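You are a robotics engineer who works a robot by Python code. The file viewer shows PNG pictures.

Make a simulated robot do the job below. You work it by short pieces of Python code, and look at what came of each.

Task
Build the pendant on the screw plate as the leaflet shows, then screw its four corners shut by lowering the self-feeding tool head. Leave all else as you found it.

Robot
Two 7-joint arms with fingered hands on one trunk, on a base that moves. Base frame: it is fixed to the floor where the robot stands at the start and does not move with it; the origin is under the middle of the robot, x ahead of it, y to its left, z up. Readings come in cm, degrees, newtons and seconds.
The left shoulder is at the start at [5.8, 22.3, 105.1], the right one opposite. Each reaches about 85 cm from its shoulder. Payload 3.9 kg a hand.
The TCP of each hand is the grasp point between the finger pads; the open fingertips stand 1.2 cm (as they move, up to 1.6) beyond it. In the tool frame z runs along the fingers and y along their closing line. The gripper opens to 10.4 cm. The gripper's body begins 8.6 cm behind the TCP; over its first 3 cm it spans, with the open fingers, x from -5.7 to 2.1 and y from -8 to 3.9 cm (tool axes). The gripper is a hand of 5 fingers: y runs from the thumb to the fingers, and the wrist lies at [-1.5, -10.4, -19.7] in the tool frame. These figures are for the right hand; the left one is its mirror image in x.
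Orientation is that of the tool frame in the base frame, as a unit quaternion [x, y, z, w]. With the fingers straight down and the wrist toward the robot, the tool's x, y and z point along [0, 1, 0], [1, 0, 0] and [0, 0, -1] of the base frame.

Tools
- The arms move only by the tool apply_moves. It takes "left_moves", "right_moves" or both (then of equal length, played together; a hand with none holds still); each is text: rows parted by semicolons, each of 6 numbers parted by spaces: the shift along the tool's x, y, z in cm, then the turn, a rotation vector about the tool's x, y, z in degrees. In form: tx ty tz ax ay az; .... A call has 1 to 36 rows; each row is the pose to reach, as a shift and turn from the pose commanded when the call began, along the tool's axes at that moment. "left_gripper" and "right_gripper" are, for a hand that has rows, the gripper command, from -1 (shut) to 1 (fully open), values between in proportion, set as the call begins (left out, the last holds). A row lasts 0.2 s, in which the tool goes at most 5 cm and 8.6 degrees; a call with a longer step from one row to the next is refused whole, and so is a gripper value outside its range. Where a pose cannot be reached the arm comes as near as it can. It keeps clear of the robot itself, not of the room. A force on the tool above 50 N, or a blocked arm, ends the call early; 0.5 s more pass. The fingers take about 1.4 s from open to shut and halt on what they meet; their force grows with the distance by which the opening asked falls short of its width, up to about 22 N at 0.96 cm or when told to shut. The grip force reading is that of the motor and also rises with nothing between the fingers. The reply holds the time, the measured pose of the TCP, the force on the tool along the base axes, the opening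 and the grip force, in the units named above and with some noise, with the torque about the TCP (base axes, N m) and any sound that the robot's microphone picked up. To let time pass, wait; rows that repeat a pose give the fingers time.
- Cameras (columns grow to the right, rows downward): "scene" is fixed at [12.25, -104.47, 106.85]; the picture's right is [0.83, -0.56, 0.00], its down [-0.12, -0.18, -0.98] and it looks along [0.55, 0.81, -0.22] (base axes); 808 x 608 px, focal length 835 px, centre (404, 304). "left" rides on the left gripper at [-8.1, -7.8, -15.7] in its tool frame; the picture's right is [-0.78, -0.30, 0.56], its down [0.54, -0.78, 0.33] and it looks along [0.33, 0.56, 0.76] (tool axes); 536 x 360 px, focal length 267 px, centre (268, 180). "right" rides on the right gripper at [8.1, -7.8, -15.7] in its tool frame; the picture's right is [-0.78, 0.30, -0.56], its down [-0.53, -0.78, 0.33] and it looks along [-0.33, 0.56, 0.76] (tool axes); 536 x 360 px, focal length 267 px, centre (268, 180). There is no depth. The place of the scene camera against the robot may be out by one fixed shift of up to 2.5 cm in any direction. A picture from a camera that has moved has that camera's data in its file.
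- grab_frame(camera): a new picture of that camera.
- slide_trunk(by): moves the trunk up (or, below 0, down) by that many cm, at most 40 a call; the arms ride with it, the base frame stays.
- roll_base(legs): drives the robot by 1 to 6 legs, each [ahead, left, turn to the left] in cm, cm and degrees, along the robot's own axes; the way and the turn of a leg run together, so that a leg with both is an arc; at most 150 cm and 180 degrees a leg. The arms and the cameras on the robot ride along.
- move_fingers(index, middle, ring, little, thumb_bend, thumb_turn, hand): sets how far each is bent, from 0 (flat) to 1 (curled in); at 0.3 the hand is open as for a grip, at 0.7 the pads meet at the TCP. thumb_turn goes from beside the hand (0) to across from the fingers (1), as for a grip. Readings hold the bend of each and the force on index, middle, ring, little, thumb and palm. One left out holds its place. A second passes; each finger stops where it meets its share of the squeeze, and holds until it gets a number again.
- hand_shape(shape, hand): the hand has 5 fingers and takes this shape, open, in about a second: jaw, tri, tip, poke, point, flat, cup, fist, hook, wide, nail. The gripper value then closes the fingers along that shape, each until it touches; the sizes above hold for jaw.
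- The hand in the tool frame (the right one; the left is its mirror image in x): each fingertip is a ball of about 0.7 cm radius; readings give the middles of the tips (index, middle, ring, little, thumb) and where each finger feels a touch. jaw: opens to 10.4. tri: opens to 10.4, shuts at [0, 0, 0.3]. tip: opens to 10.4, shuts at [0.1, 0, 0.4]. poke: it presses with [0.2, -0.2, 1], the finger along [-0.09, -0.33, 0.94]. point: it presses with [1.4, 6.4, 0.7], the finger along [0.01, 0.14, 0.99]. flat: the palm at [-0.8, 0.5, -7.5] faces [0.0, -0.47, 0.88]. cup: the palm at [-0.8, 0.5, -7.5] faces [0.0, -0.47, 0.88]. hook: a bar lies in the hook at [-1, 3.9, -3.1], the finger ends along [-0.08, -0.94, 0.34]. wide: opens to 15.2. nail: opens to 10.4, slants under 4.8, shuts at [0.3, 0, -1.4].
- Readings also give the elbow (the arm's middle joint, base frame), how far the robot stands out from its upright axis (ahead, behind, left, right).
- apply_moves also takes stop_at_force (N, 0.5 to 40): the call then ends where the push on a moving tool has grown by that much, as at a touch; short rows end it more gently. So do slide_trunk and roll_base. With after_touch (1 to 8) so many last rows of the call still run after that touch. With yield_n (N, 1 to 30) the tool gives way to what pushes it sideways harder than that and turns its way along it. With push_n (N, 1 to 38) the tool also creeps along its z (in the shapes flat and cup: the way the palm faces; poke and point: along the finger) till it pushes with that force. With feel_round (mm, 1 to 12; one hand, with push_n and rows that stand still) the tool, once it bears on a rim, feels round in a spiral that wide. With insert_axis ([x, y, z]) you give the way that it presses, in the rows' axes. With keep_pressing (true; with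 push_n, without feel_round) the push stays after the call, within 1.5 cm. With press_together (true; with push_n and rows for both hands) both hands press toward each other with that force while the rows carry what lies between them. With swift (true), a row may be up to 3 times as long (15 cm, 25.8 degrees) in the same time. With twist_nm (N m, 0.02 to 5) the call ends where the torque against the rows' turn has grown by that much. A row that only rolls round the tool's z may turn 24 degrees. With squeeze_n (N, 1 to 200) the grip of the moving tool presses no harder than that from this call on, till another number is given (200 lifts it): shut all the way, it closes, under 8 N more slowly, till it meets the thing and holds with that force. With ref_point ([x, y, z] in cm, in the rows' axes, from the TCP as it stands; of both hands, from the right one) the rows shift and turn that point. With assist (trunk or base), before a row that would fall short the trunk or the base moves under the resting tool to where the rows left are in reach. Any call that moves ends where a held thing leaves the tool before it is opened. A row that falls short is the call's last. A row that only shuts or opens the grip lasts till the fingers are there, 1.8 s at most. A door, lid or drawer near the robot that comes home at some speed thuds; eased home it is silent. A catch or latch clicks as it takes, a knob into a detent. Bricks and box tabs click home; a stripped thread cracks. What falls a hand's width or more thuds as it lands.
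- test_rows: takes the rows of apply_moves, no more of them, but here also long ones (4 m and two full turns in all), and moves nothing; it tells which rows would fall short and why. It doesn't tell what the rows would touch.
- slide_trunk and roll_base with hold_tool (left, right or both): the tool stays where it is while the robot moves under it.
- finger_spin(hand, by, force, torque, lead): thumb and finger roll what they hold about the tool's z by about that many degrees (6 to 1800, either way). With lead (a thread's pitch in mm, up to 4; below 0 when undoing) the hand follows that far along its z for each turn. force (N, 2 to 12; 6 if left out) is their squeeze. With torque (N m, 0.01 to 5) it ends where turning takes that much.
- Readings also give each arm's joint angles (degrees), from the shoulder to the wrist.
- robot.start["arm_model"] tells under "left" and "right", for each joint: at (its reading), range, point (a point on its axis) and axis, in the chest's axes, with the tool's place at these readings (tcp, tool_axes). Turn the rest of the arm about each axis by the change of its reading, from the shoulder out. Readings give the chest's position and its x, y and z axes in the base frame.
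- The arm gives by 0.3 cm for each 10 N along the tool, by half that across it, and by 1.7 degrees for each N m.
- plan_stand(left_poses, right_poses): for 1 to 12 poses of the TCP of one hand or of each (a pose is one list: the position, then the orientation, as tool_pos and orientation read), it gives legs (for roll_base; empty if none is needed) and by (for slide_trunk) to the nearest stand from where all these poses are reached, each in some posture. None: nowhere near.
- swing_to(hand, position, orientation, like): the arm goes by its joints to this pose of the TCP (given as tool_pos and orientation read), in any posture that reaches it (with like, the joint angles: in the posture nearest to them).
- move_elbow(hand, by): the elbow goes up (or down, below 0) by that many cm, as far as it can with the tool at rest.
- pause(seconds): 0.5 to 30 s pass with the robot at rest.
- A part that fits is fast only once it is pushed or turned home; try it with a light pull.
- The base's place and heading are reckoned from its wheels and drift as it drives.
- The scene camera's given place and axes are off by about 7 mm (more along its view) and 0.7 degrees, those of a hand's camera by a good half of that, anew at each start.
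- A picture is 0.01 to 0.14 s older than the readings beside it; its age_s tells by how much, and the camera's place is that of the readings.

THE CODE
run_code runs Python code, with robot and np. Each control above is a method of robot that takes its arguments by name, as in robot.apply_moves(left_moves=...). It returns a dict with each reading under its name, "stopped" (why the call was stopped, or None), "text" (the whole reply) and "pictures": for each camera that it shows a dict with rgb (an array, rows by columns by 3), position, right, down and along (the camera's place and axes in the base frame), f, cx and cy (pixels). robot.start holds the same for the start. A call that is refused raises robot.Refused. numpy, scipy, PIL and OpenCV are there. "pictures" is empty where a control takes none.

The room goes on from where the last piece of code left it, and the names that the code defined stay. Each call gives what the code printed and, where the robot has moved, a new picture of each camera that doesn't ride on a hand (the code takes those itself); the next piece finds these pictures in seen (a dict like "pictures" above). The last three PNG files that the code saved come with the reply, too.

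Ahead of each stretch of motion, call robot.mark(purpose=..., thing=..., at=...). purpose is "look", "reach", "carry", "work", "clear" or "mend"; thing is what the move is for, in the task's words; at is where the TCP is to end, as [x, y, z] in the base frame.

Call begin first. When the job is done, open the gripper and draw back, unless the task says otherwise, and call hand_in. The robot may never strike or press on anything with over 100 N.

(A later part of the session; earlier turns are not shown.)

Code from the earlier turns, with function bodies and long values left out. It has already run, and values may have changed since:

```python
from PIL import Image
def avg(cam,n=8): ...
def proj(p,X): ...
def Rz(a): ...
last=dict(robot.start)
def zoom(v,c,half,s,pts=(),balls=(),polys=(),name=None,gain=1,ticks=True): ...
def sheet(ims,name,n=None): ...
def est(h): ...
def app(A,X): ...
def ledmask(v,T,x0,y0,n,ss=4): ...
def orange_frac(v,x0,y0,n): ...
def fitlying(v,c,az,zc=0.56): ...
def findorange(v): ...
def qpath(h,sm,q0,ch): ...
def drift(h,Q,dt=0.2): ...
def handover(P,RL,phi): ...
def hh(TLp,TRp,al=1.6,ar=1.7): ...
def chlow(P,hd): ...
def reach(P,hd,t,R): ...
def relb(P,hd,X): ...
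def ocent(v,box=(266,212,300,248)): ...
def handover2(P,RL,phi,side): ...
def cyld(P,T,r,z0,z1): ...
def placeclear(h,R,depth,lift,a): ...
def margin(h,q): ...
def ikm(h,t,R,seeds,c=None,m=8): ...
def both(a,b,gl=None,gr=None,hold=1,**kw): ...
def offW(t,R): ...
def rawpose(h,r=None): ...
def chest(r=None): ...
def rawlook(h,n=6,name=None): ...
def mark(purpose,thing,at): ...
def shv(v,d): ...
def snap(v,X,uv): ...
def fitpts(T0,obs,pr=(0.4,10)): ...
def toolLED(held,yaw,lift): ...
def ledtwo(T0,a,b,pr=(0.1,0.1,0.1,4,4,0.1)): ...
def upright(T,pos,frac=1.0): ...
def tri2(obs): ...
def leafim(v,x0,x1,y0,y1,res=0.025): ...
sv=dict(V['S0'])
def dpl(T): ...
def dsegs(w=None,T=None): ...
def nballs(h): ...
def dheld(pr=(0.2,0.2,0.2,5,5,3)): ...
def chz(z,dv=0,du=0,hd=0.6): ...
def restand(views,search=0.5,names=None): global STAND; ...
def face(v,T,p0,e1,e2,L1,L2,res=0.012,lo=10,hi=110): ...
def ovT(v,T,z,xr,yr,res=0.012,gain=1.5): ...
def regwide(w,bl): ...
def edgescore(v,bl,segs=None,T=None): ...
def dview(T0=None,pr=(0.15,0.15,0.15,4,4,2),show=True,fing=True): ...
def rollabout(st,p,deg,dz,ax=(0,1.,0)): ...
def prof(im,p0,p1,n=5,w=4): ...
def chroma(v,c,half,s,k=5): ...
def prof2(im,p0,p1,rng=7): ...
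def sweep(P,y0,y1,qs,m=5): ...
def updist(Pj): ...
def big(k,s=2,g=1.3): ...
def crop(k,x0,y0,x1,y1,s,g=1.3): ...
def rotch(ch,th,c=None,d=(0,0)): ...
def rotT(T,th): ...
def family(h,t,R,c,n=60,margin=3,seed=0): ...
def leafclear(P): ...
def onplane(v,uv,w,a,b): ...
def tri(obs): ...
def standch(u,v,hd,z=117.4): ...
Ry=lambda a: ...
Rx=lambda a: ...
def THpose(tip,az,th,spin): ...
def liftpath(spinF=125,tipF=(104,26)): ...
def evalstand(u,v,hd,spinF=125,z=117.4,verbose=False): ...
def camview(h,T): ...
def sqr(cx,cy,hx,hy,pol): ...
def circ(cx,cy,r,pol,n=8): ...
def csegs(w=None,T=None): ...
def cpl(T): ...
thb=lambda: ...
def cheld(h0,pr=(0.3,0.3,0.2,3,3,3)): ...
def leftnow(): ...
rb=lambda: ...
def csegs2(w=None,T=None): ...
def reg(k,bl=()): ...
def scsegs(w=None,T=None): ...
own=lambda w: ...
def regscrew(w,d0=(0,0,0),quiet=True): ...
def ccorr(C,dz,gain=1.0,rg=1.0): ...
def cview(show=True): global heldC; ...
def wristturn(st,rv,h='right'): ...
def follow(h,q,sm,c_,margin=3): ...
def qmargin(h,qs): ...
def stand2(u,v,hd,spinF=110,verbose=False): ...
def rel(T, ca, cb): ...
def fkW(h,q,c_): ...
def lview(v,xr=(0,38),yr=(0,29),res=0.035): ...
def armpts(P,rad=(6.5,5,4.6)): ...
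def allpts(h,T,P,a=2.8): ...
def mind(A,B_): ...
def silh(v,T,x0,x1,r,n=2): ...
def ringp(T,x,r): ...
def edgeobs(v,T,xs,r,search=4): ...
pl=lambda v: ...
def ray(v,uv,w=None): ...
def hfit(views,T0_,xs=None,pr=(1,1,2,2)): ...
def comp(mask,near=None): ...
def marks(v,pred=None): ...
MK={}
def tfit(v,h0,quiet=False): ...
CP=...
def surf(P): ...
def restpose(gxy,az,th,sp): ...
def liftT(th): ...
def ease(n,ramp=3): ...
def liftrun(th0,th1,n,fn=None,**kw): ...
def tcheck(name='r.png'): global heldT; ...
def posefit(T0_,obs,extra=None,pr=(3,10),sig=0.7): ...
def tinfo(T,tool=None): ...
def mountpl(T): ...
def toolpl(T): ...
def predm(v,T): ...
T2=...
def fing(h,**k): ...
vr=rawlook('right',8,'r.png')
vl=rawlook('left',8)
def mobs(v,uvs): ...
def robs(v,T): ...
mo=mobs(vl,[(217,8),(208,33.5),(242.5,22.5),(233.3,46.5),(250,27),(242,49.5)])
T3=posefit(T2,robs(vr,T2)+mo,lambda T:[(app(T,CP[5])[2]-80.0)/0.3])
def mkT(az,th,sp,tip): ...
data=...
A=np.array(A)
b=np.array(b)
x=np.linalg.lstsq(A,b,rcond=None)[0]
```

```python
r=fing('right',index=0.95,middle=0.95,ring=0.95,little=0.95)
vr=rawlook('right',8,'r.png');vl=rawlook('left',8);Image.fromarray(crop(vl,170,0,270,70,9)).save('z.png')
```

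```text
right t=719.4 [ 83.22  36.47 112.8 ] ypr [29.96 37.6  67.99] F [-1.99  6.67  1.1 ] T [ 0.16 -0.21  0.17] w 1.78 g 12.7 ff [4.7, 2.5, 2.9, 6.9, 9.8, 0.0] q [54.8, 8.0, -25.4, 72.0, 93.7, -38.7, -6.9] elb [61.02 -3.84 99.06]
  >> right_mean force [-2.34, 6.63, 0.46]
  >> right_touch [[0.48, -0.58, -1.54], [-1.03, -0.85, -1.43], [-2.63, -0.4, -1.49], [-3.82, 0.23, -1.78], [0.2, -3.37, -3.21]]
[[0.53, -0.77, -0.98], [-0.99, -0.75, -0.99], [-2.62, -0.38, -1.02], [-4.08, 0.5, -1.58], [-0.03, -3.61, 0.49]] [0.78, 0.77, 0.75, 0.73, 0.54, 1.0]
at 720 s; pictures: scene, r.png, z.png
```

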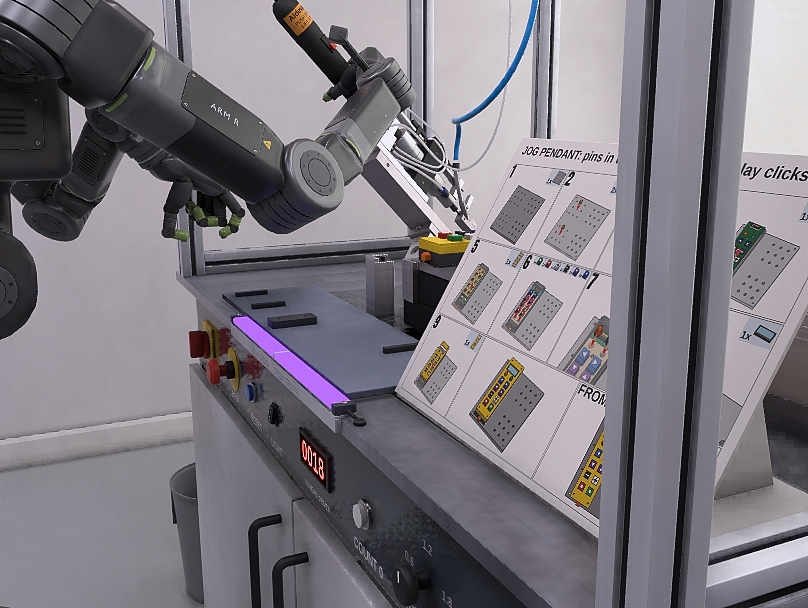

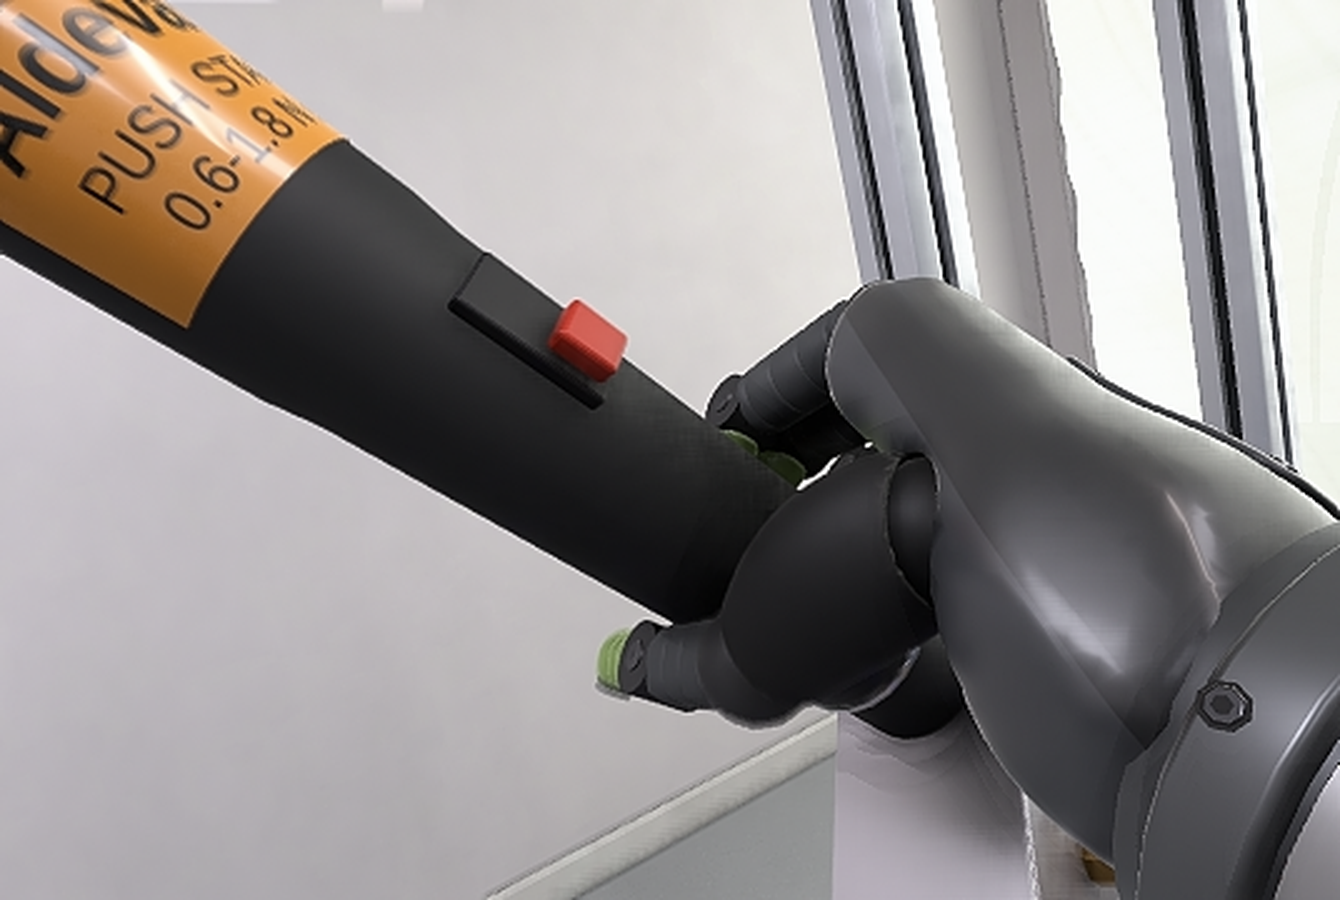

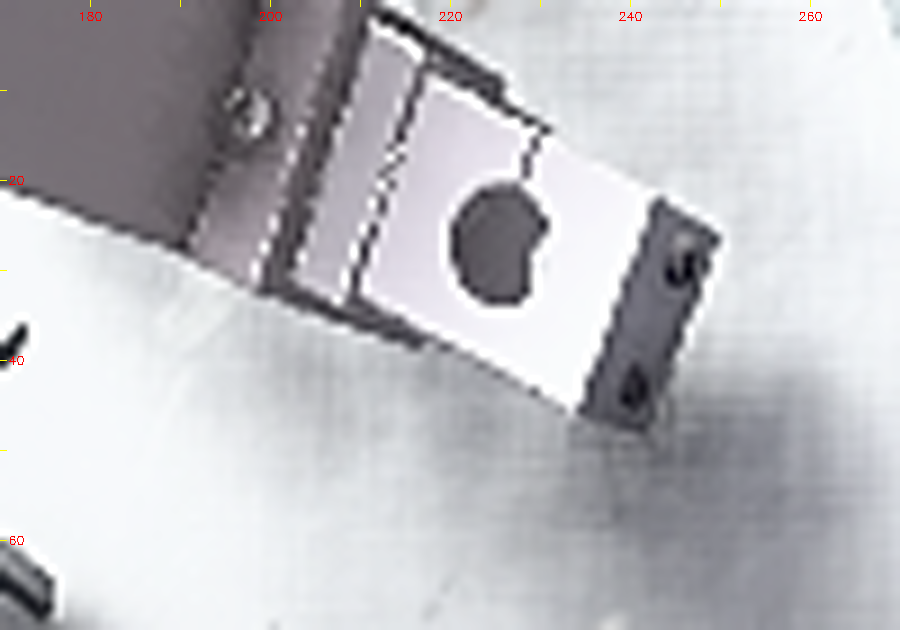

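```python
r=fing('right',thumb_bend=0.48)
r=fing('right',index=0.95,middle=0.95,ring=0.95,little=0.95)
vr=rawlook('right',8,'r.png');vl=rawlook('left',8);Image.fromarray(crop(vl,170,0,270,70,9)).save('z.png')
```

```text
right t=720.6 [ 83.24  36.46 112.75] ypr [29.74 37.   67.84] F [-1.7   6.11  1.1 ] T [0.09 0.01 0.08] w 2.39 g 3.9 ff [1.3, 1.5, 1.9, 3.1, 0.0, 0.1] q [54.9, 8.3, -25.7, 72.3, 93.0, -38.5, -5.5] elb [61.51 -4.09 98.91]
  >> right_mean force [-1.79, 6.52, 0.89]
  >> right_touch [[0.46, -0.67, -1.64], [-1.0, -1.0, -1.45], [-2.79, -0.36, -1.55], [-3.77, 0.28, -1.68], None]
[[0.52, -0.78, -1.03], [-1.01, -0.81, -0.8], [-2.62, -0.38, -1.02], [-3.99, 0.4, -1.58], [-0.08, -4.39, 0.3]] [0.78, 0.77, 0.75, 0.73, 0.52, 1.0]
right t=721.9 [ 83.25  36.46 112.84] ypr [29.73 37.25 68.03] F [-3.42  6.74  1.6 ] T [ 0.12 -0.04 -0.11] w 2.29 g 8.4 ff [1.9, 2.3, 2.1, 3.7, 5.1, 0.1] q [54.8, 8.2, -25.7, 72.3, 93.1, -38.4, -5.8] elb [61.2  -4.01 99.09]
  >> right_mean force [-1.91, 6.77, 0.82]
  >> right_touch [[0.3, -1.48, -2.03], [-0.95, -1.46, -2.03], [-2.6, -1.13, -1.87], [-3.79, -0.45, -2.22], [-0.21, -3.59, -5.0]]
[[0.44, -1.4, -1.54], [-1.02, -1.29, -1.53], [-2.49, -0.98, -1.33], [-3.76, -0.05, -1.83], [0.08, -4.69, 0.15]] [0.81, 0.8, 0.78, 0.75, 0.44, 1.0]
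at 722 s; pictures: scene, r.png, z.png
```

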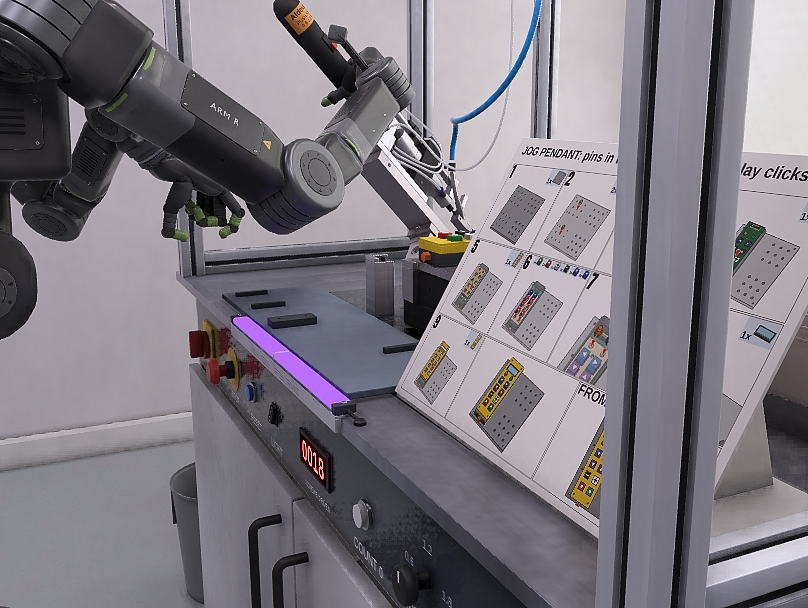

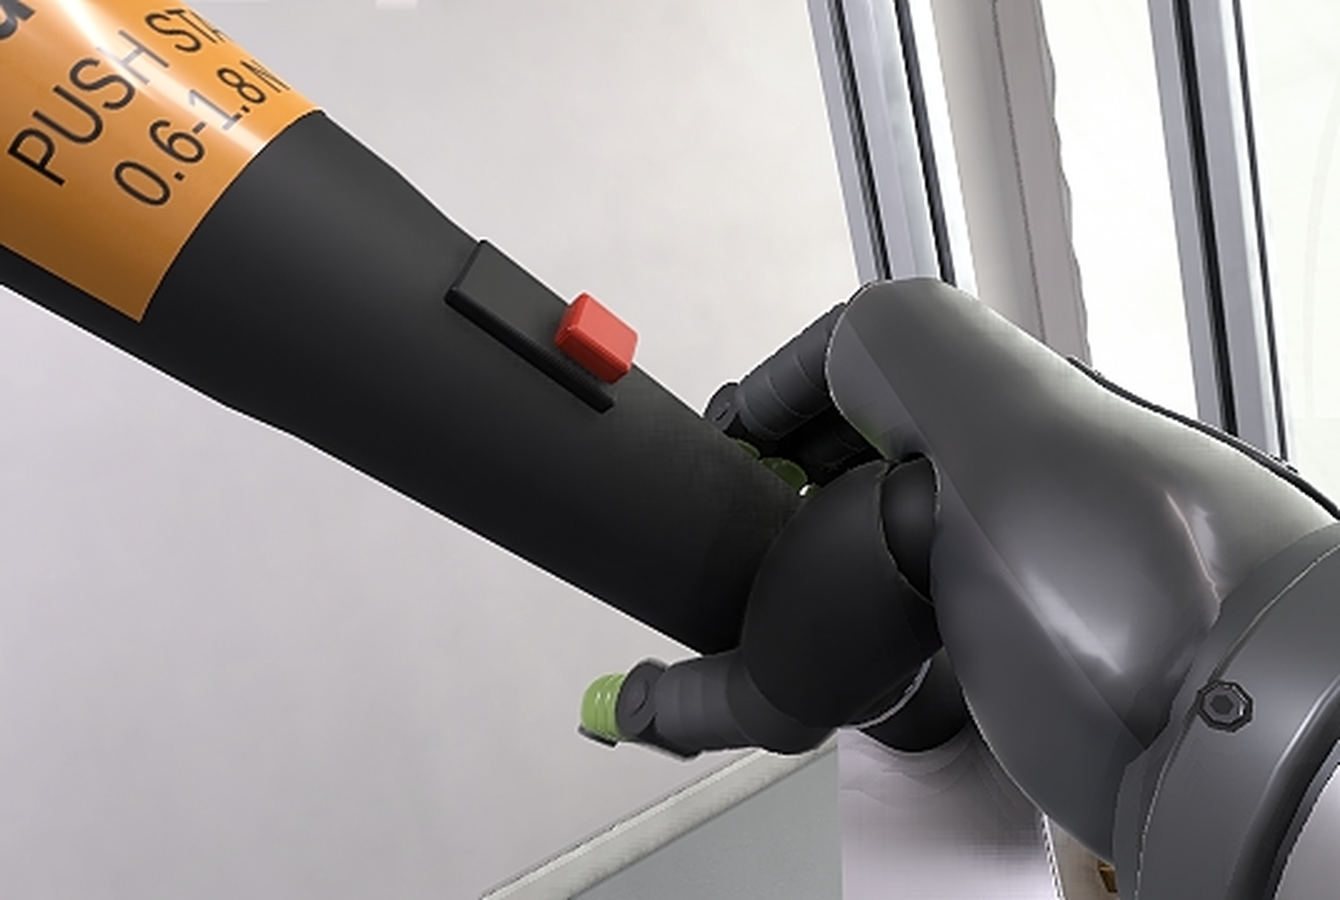

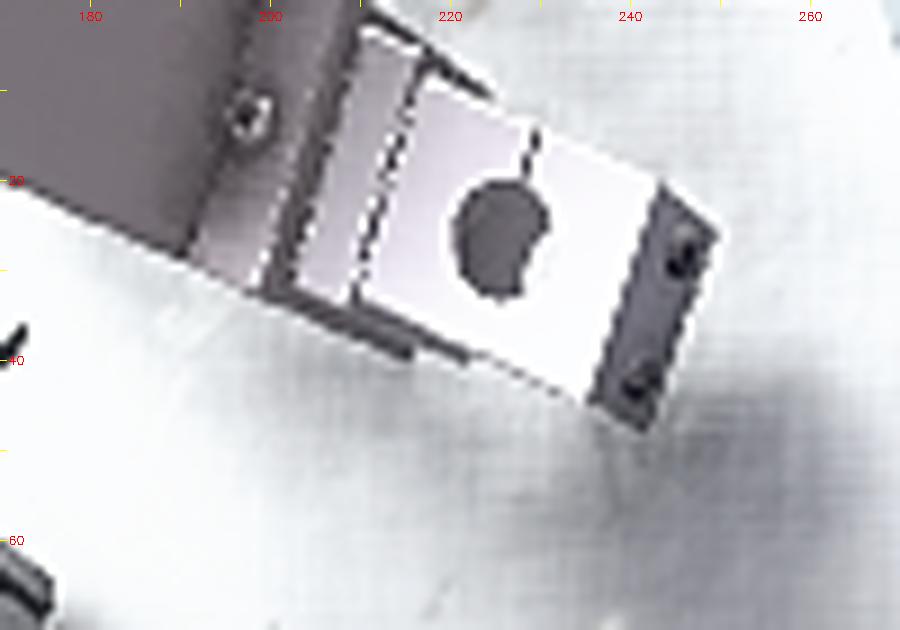

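```python
r=fing('right',thumb_bend=0.95,index=0.95,middle=0.95,ring=0.95,little=0.95)
vr=rawlook('right',8,'r.png');vl=rawlook('left',8);Image.fromarray(crop(vl,170,0,270,70,9)).save('z.png')
```

```text
right t=723.4 [ 83.36  36.27 112.52] ypr [29.71 37.58 68.15] F [-2.27  3.38 -0.1 ] T [ 0.63 -0.38  0.3 ] w 1.02 g 17.0 ff [0.0, 0.0, 0.0, 16.1, 16.8, 0.1] q [54.3, 8.0, -25.2, 72.2, 93.8, -38.5, -7.2] elb [61.02 -4.15 98.81]
  >> right_mean force [-3.82, 4.32, 0.04]
  >> right_touch [None, None, None, [-3.99, -0.14, -2.61], [-0.53, -3.09, -3.92]]
[[0.5, -1.6, -2.1], [-1.01, -1.38, -2.03], [-2.54, -1.42, -2.0], [-3.75, -0.47, -2.1], [-1.14, -2.08, -0.18]] [0.83, 0.82, 0.8, 0.76, 0.58, 1.0]
at 724 s; pictures: scene, r.png, z.png
```

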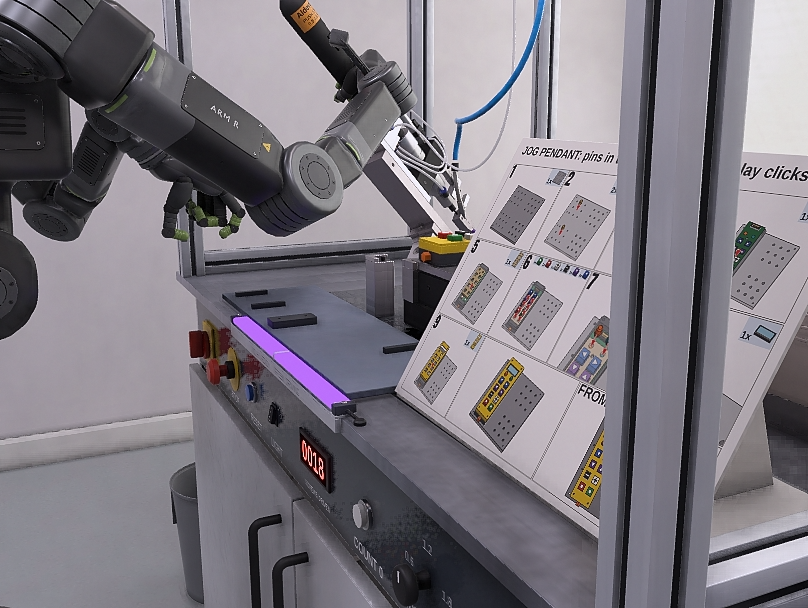

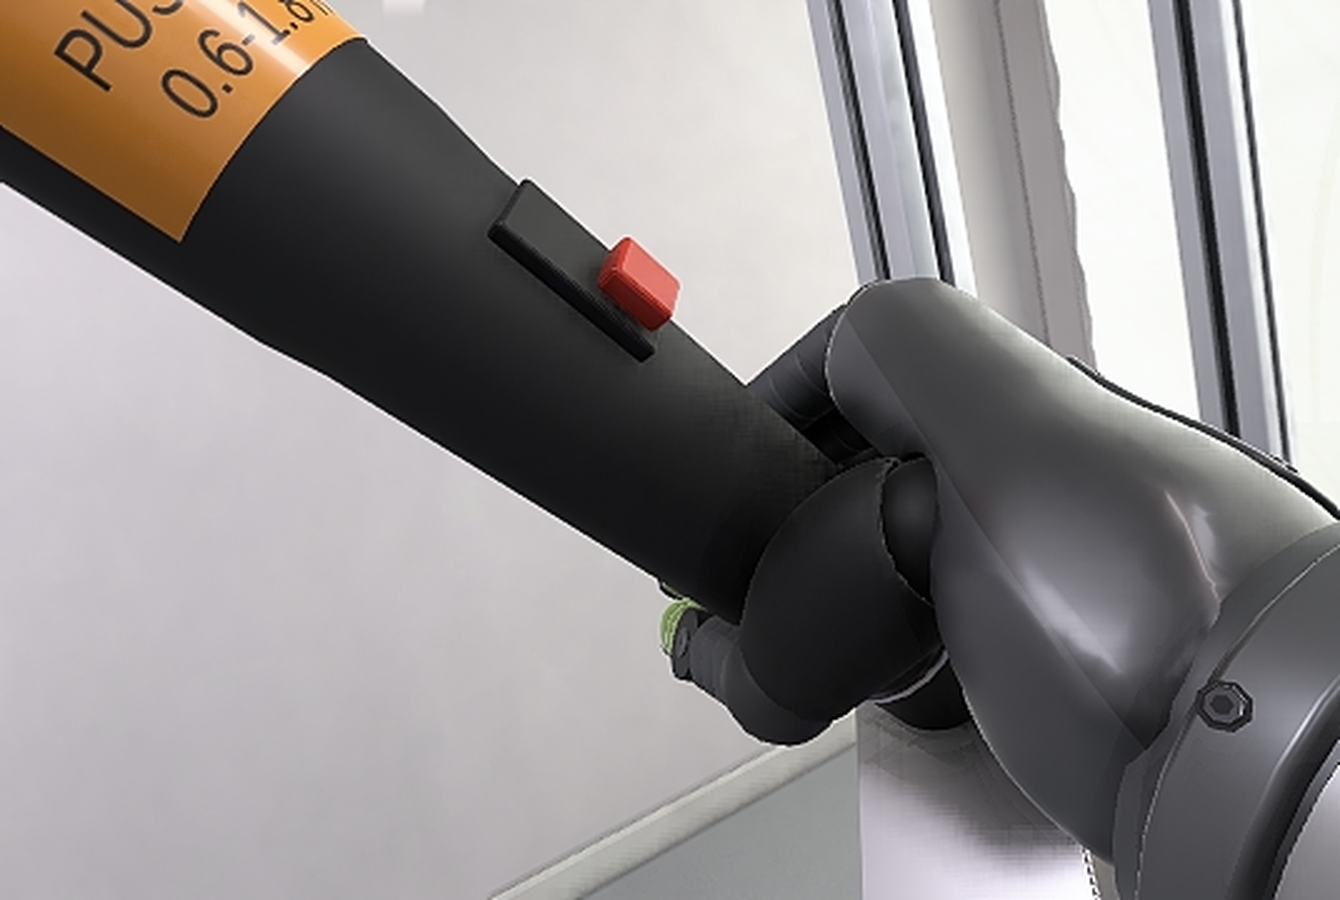

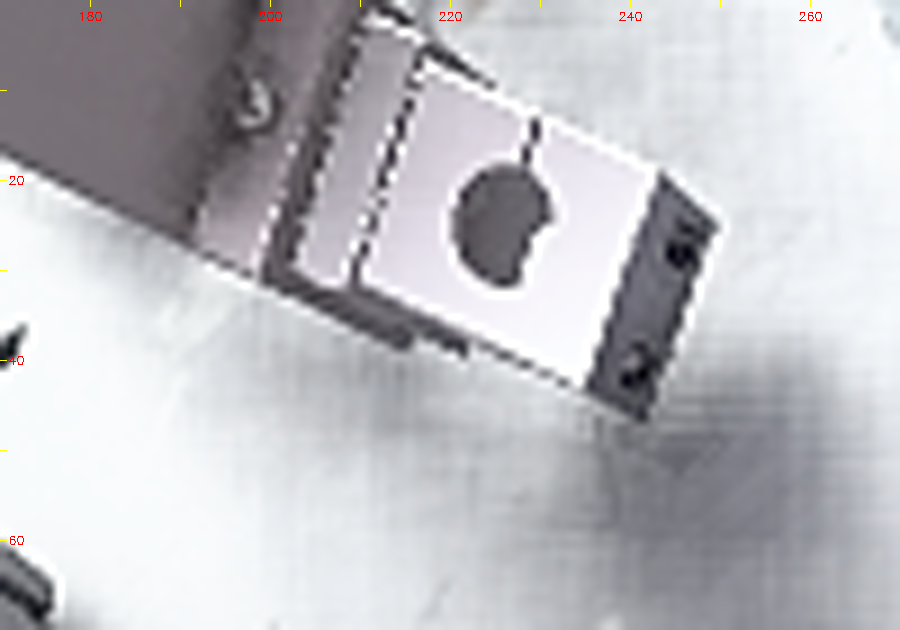

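```python
r=fing('right',index=1,middle=1,ring=1)
vr=rawlook('right',8,'r.png');vl=rawlook('left',8);Image.fromarray(crop(vl,170,0,270,70,9)).save('z.png')
```

```text
right t=725.1 [ 83.33  36.29 112.5 ] ypr [29.69 37.96 68.62] F [-1.82  3.76 -0.9 ] T [ 0.79 -0.36  0.33] w 1.17 g 28.2 ff [8.6, 0.0, 7.0, 12.3, 28.3, 0.0] q [54.1, 7.7, -24.8, 71.9, 94.7, -38.8, -8.6] elb [60.91 -3.72 98.65]
  >> right_mean force [-1.81, 4.5, -0.23]
  >> right_touch [[0.31, -1.6, -3.01], None, [-2.5, -1.52, -2.73], [-4.67, 0.62, -3.47], [0.74, -2.64, -6.5]]
[[0.28, -1.72, -2.65], [-1.02, -1.52, -2.37], [-2.43, -1.8, -2.41], [-3.68, -0.67, -2.13], [-1.09, -1.84, -0.31]] [0.85, 0.84, 0.82, 0.77, 0.58, 1.0]
at 725 s; pictures: scene, r.png, z.png
```

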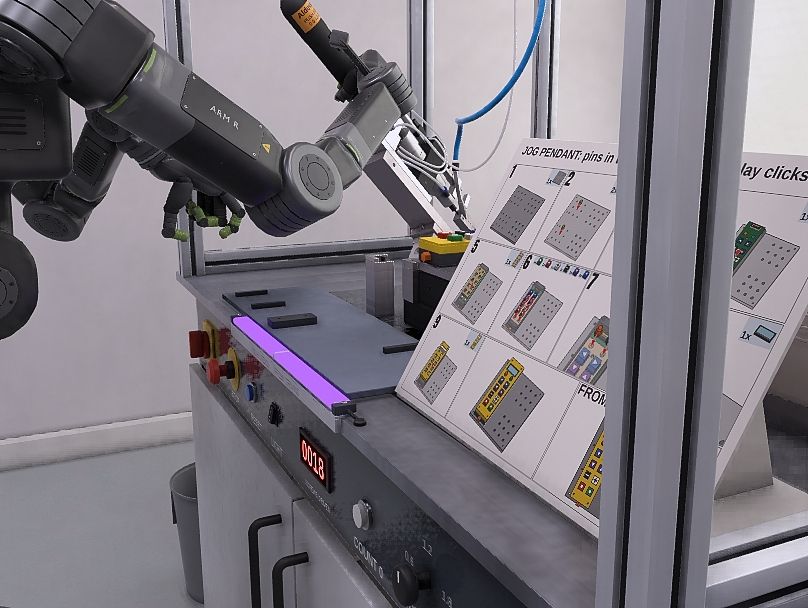

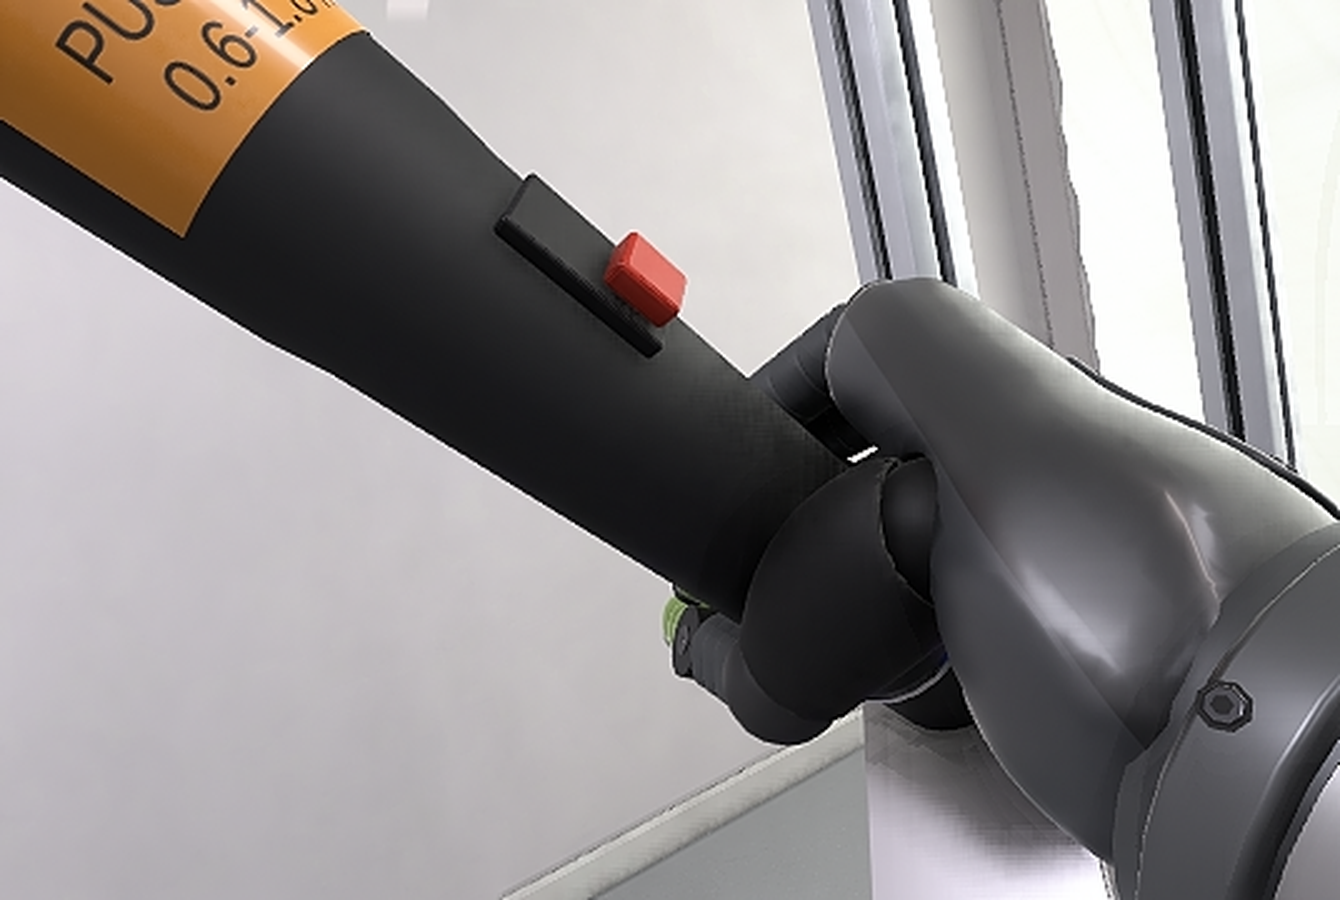

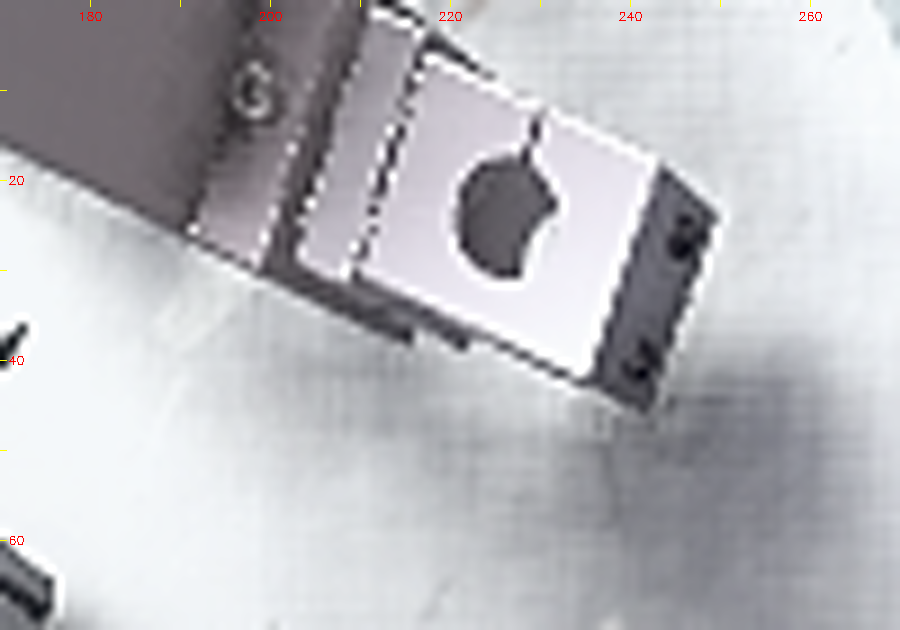

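```python
import inspect
from PIL import Image
vl=rawlook('left',6,'l.png'); vr=rawlook('right',6,'r.png')
sv['rgb']=avg('scene',8)['rgb']
Image.fromarray(np.clip(sv['rgb'],0,255).astype(np.uint8)).resize((1616,1216),Image.BICUBIC).save('z.png')
print(est('right')); print(est('left'))
print(last.keys() if isinstance(last,dict) else type(last))
```

```text
(array([ 83.44,  36.31, 112.65]), array([[-0.68,  0.69, -0.27],
       [ 0.04,  0.39,  0.92],
       [ 0.73,  0.61, -0.29]]))
(array([55.56, 21.6 , 88.92]), array([[-0.14,  0.99,  0.  ],
       [ 0.99,  0.14,  0.  ],
       [ 0.  ,  0.  , -1.  ]]))
dict_keys(['stopped', 'text', 'time', 'left_tool_pos', 'left_orientation', 'left_contact_force', 'left_ft_torque', 'left_grip_width', 'left_grasp_force', 'left_shape', 'left_bend', 'left_finger forces', 'left_fingertips', 'left_joint angles', 'left_elbow', 'right_tool_pos', 'right_orientation', 'right_contact_force', 'right_ft_torque', 'right_grip_width', 'right_grasp_force', 'right_shape', 'right_bend', 'right_finger forces', 'right_fingertips', 'right_joint angles', 'right_elbow', 'trunk travel left (down, up)', 'robot x, y, heading', 'stands out', 'chest position', 'chest axes', 'pictures', 'arm_model', "right joints allow a turn about the tool's z of", "left joints allow a turn about the tool's z of", 'left_touch', 'left_mean force', 'right_mean force', 'stopped in row 8 (left hand)', 'stopped in row 4 (left hand)', 'left hand out of reach, approached as far as the arm can', 'right_touch', 'stopped in row 5 (right hand)', 'heard', 'stopped in row 7 (left hand)', 'stopped in row 6 (left hand)', 'stopped in row 7 (right hand)', 'the right hand was carried 1.6 cm aside', 'the right hand was carried 1.0 cm aside', 'stopped in row 9 (left hand)', 'stopped in row 5 (left hand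)', 'stopped in row 9 (right hand)', 'stopped in row 10 (right hand)', 'cut short'])
at 725 s; pictures: l.png, r.png, z.png
```

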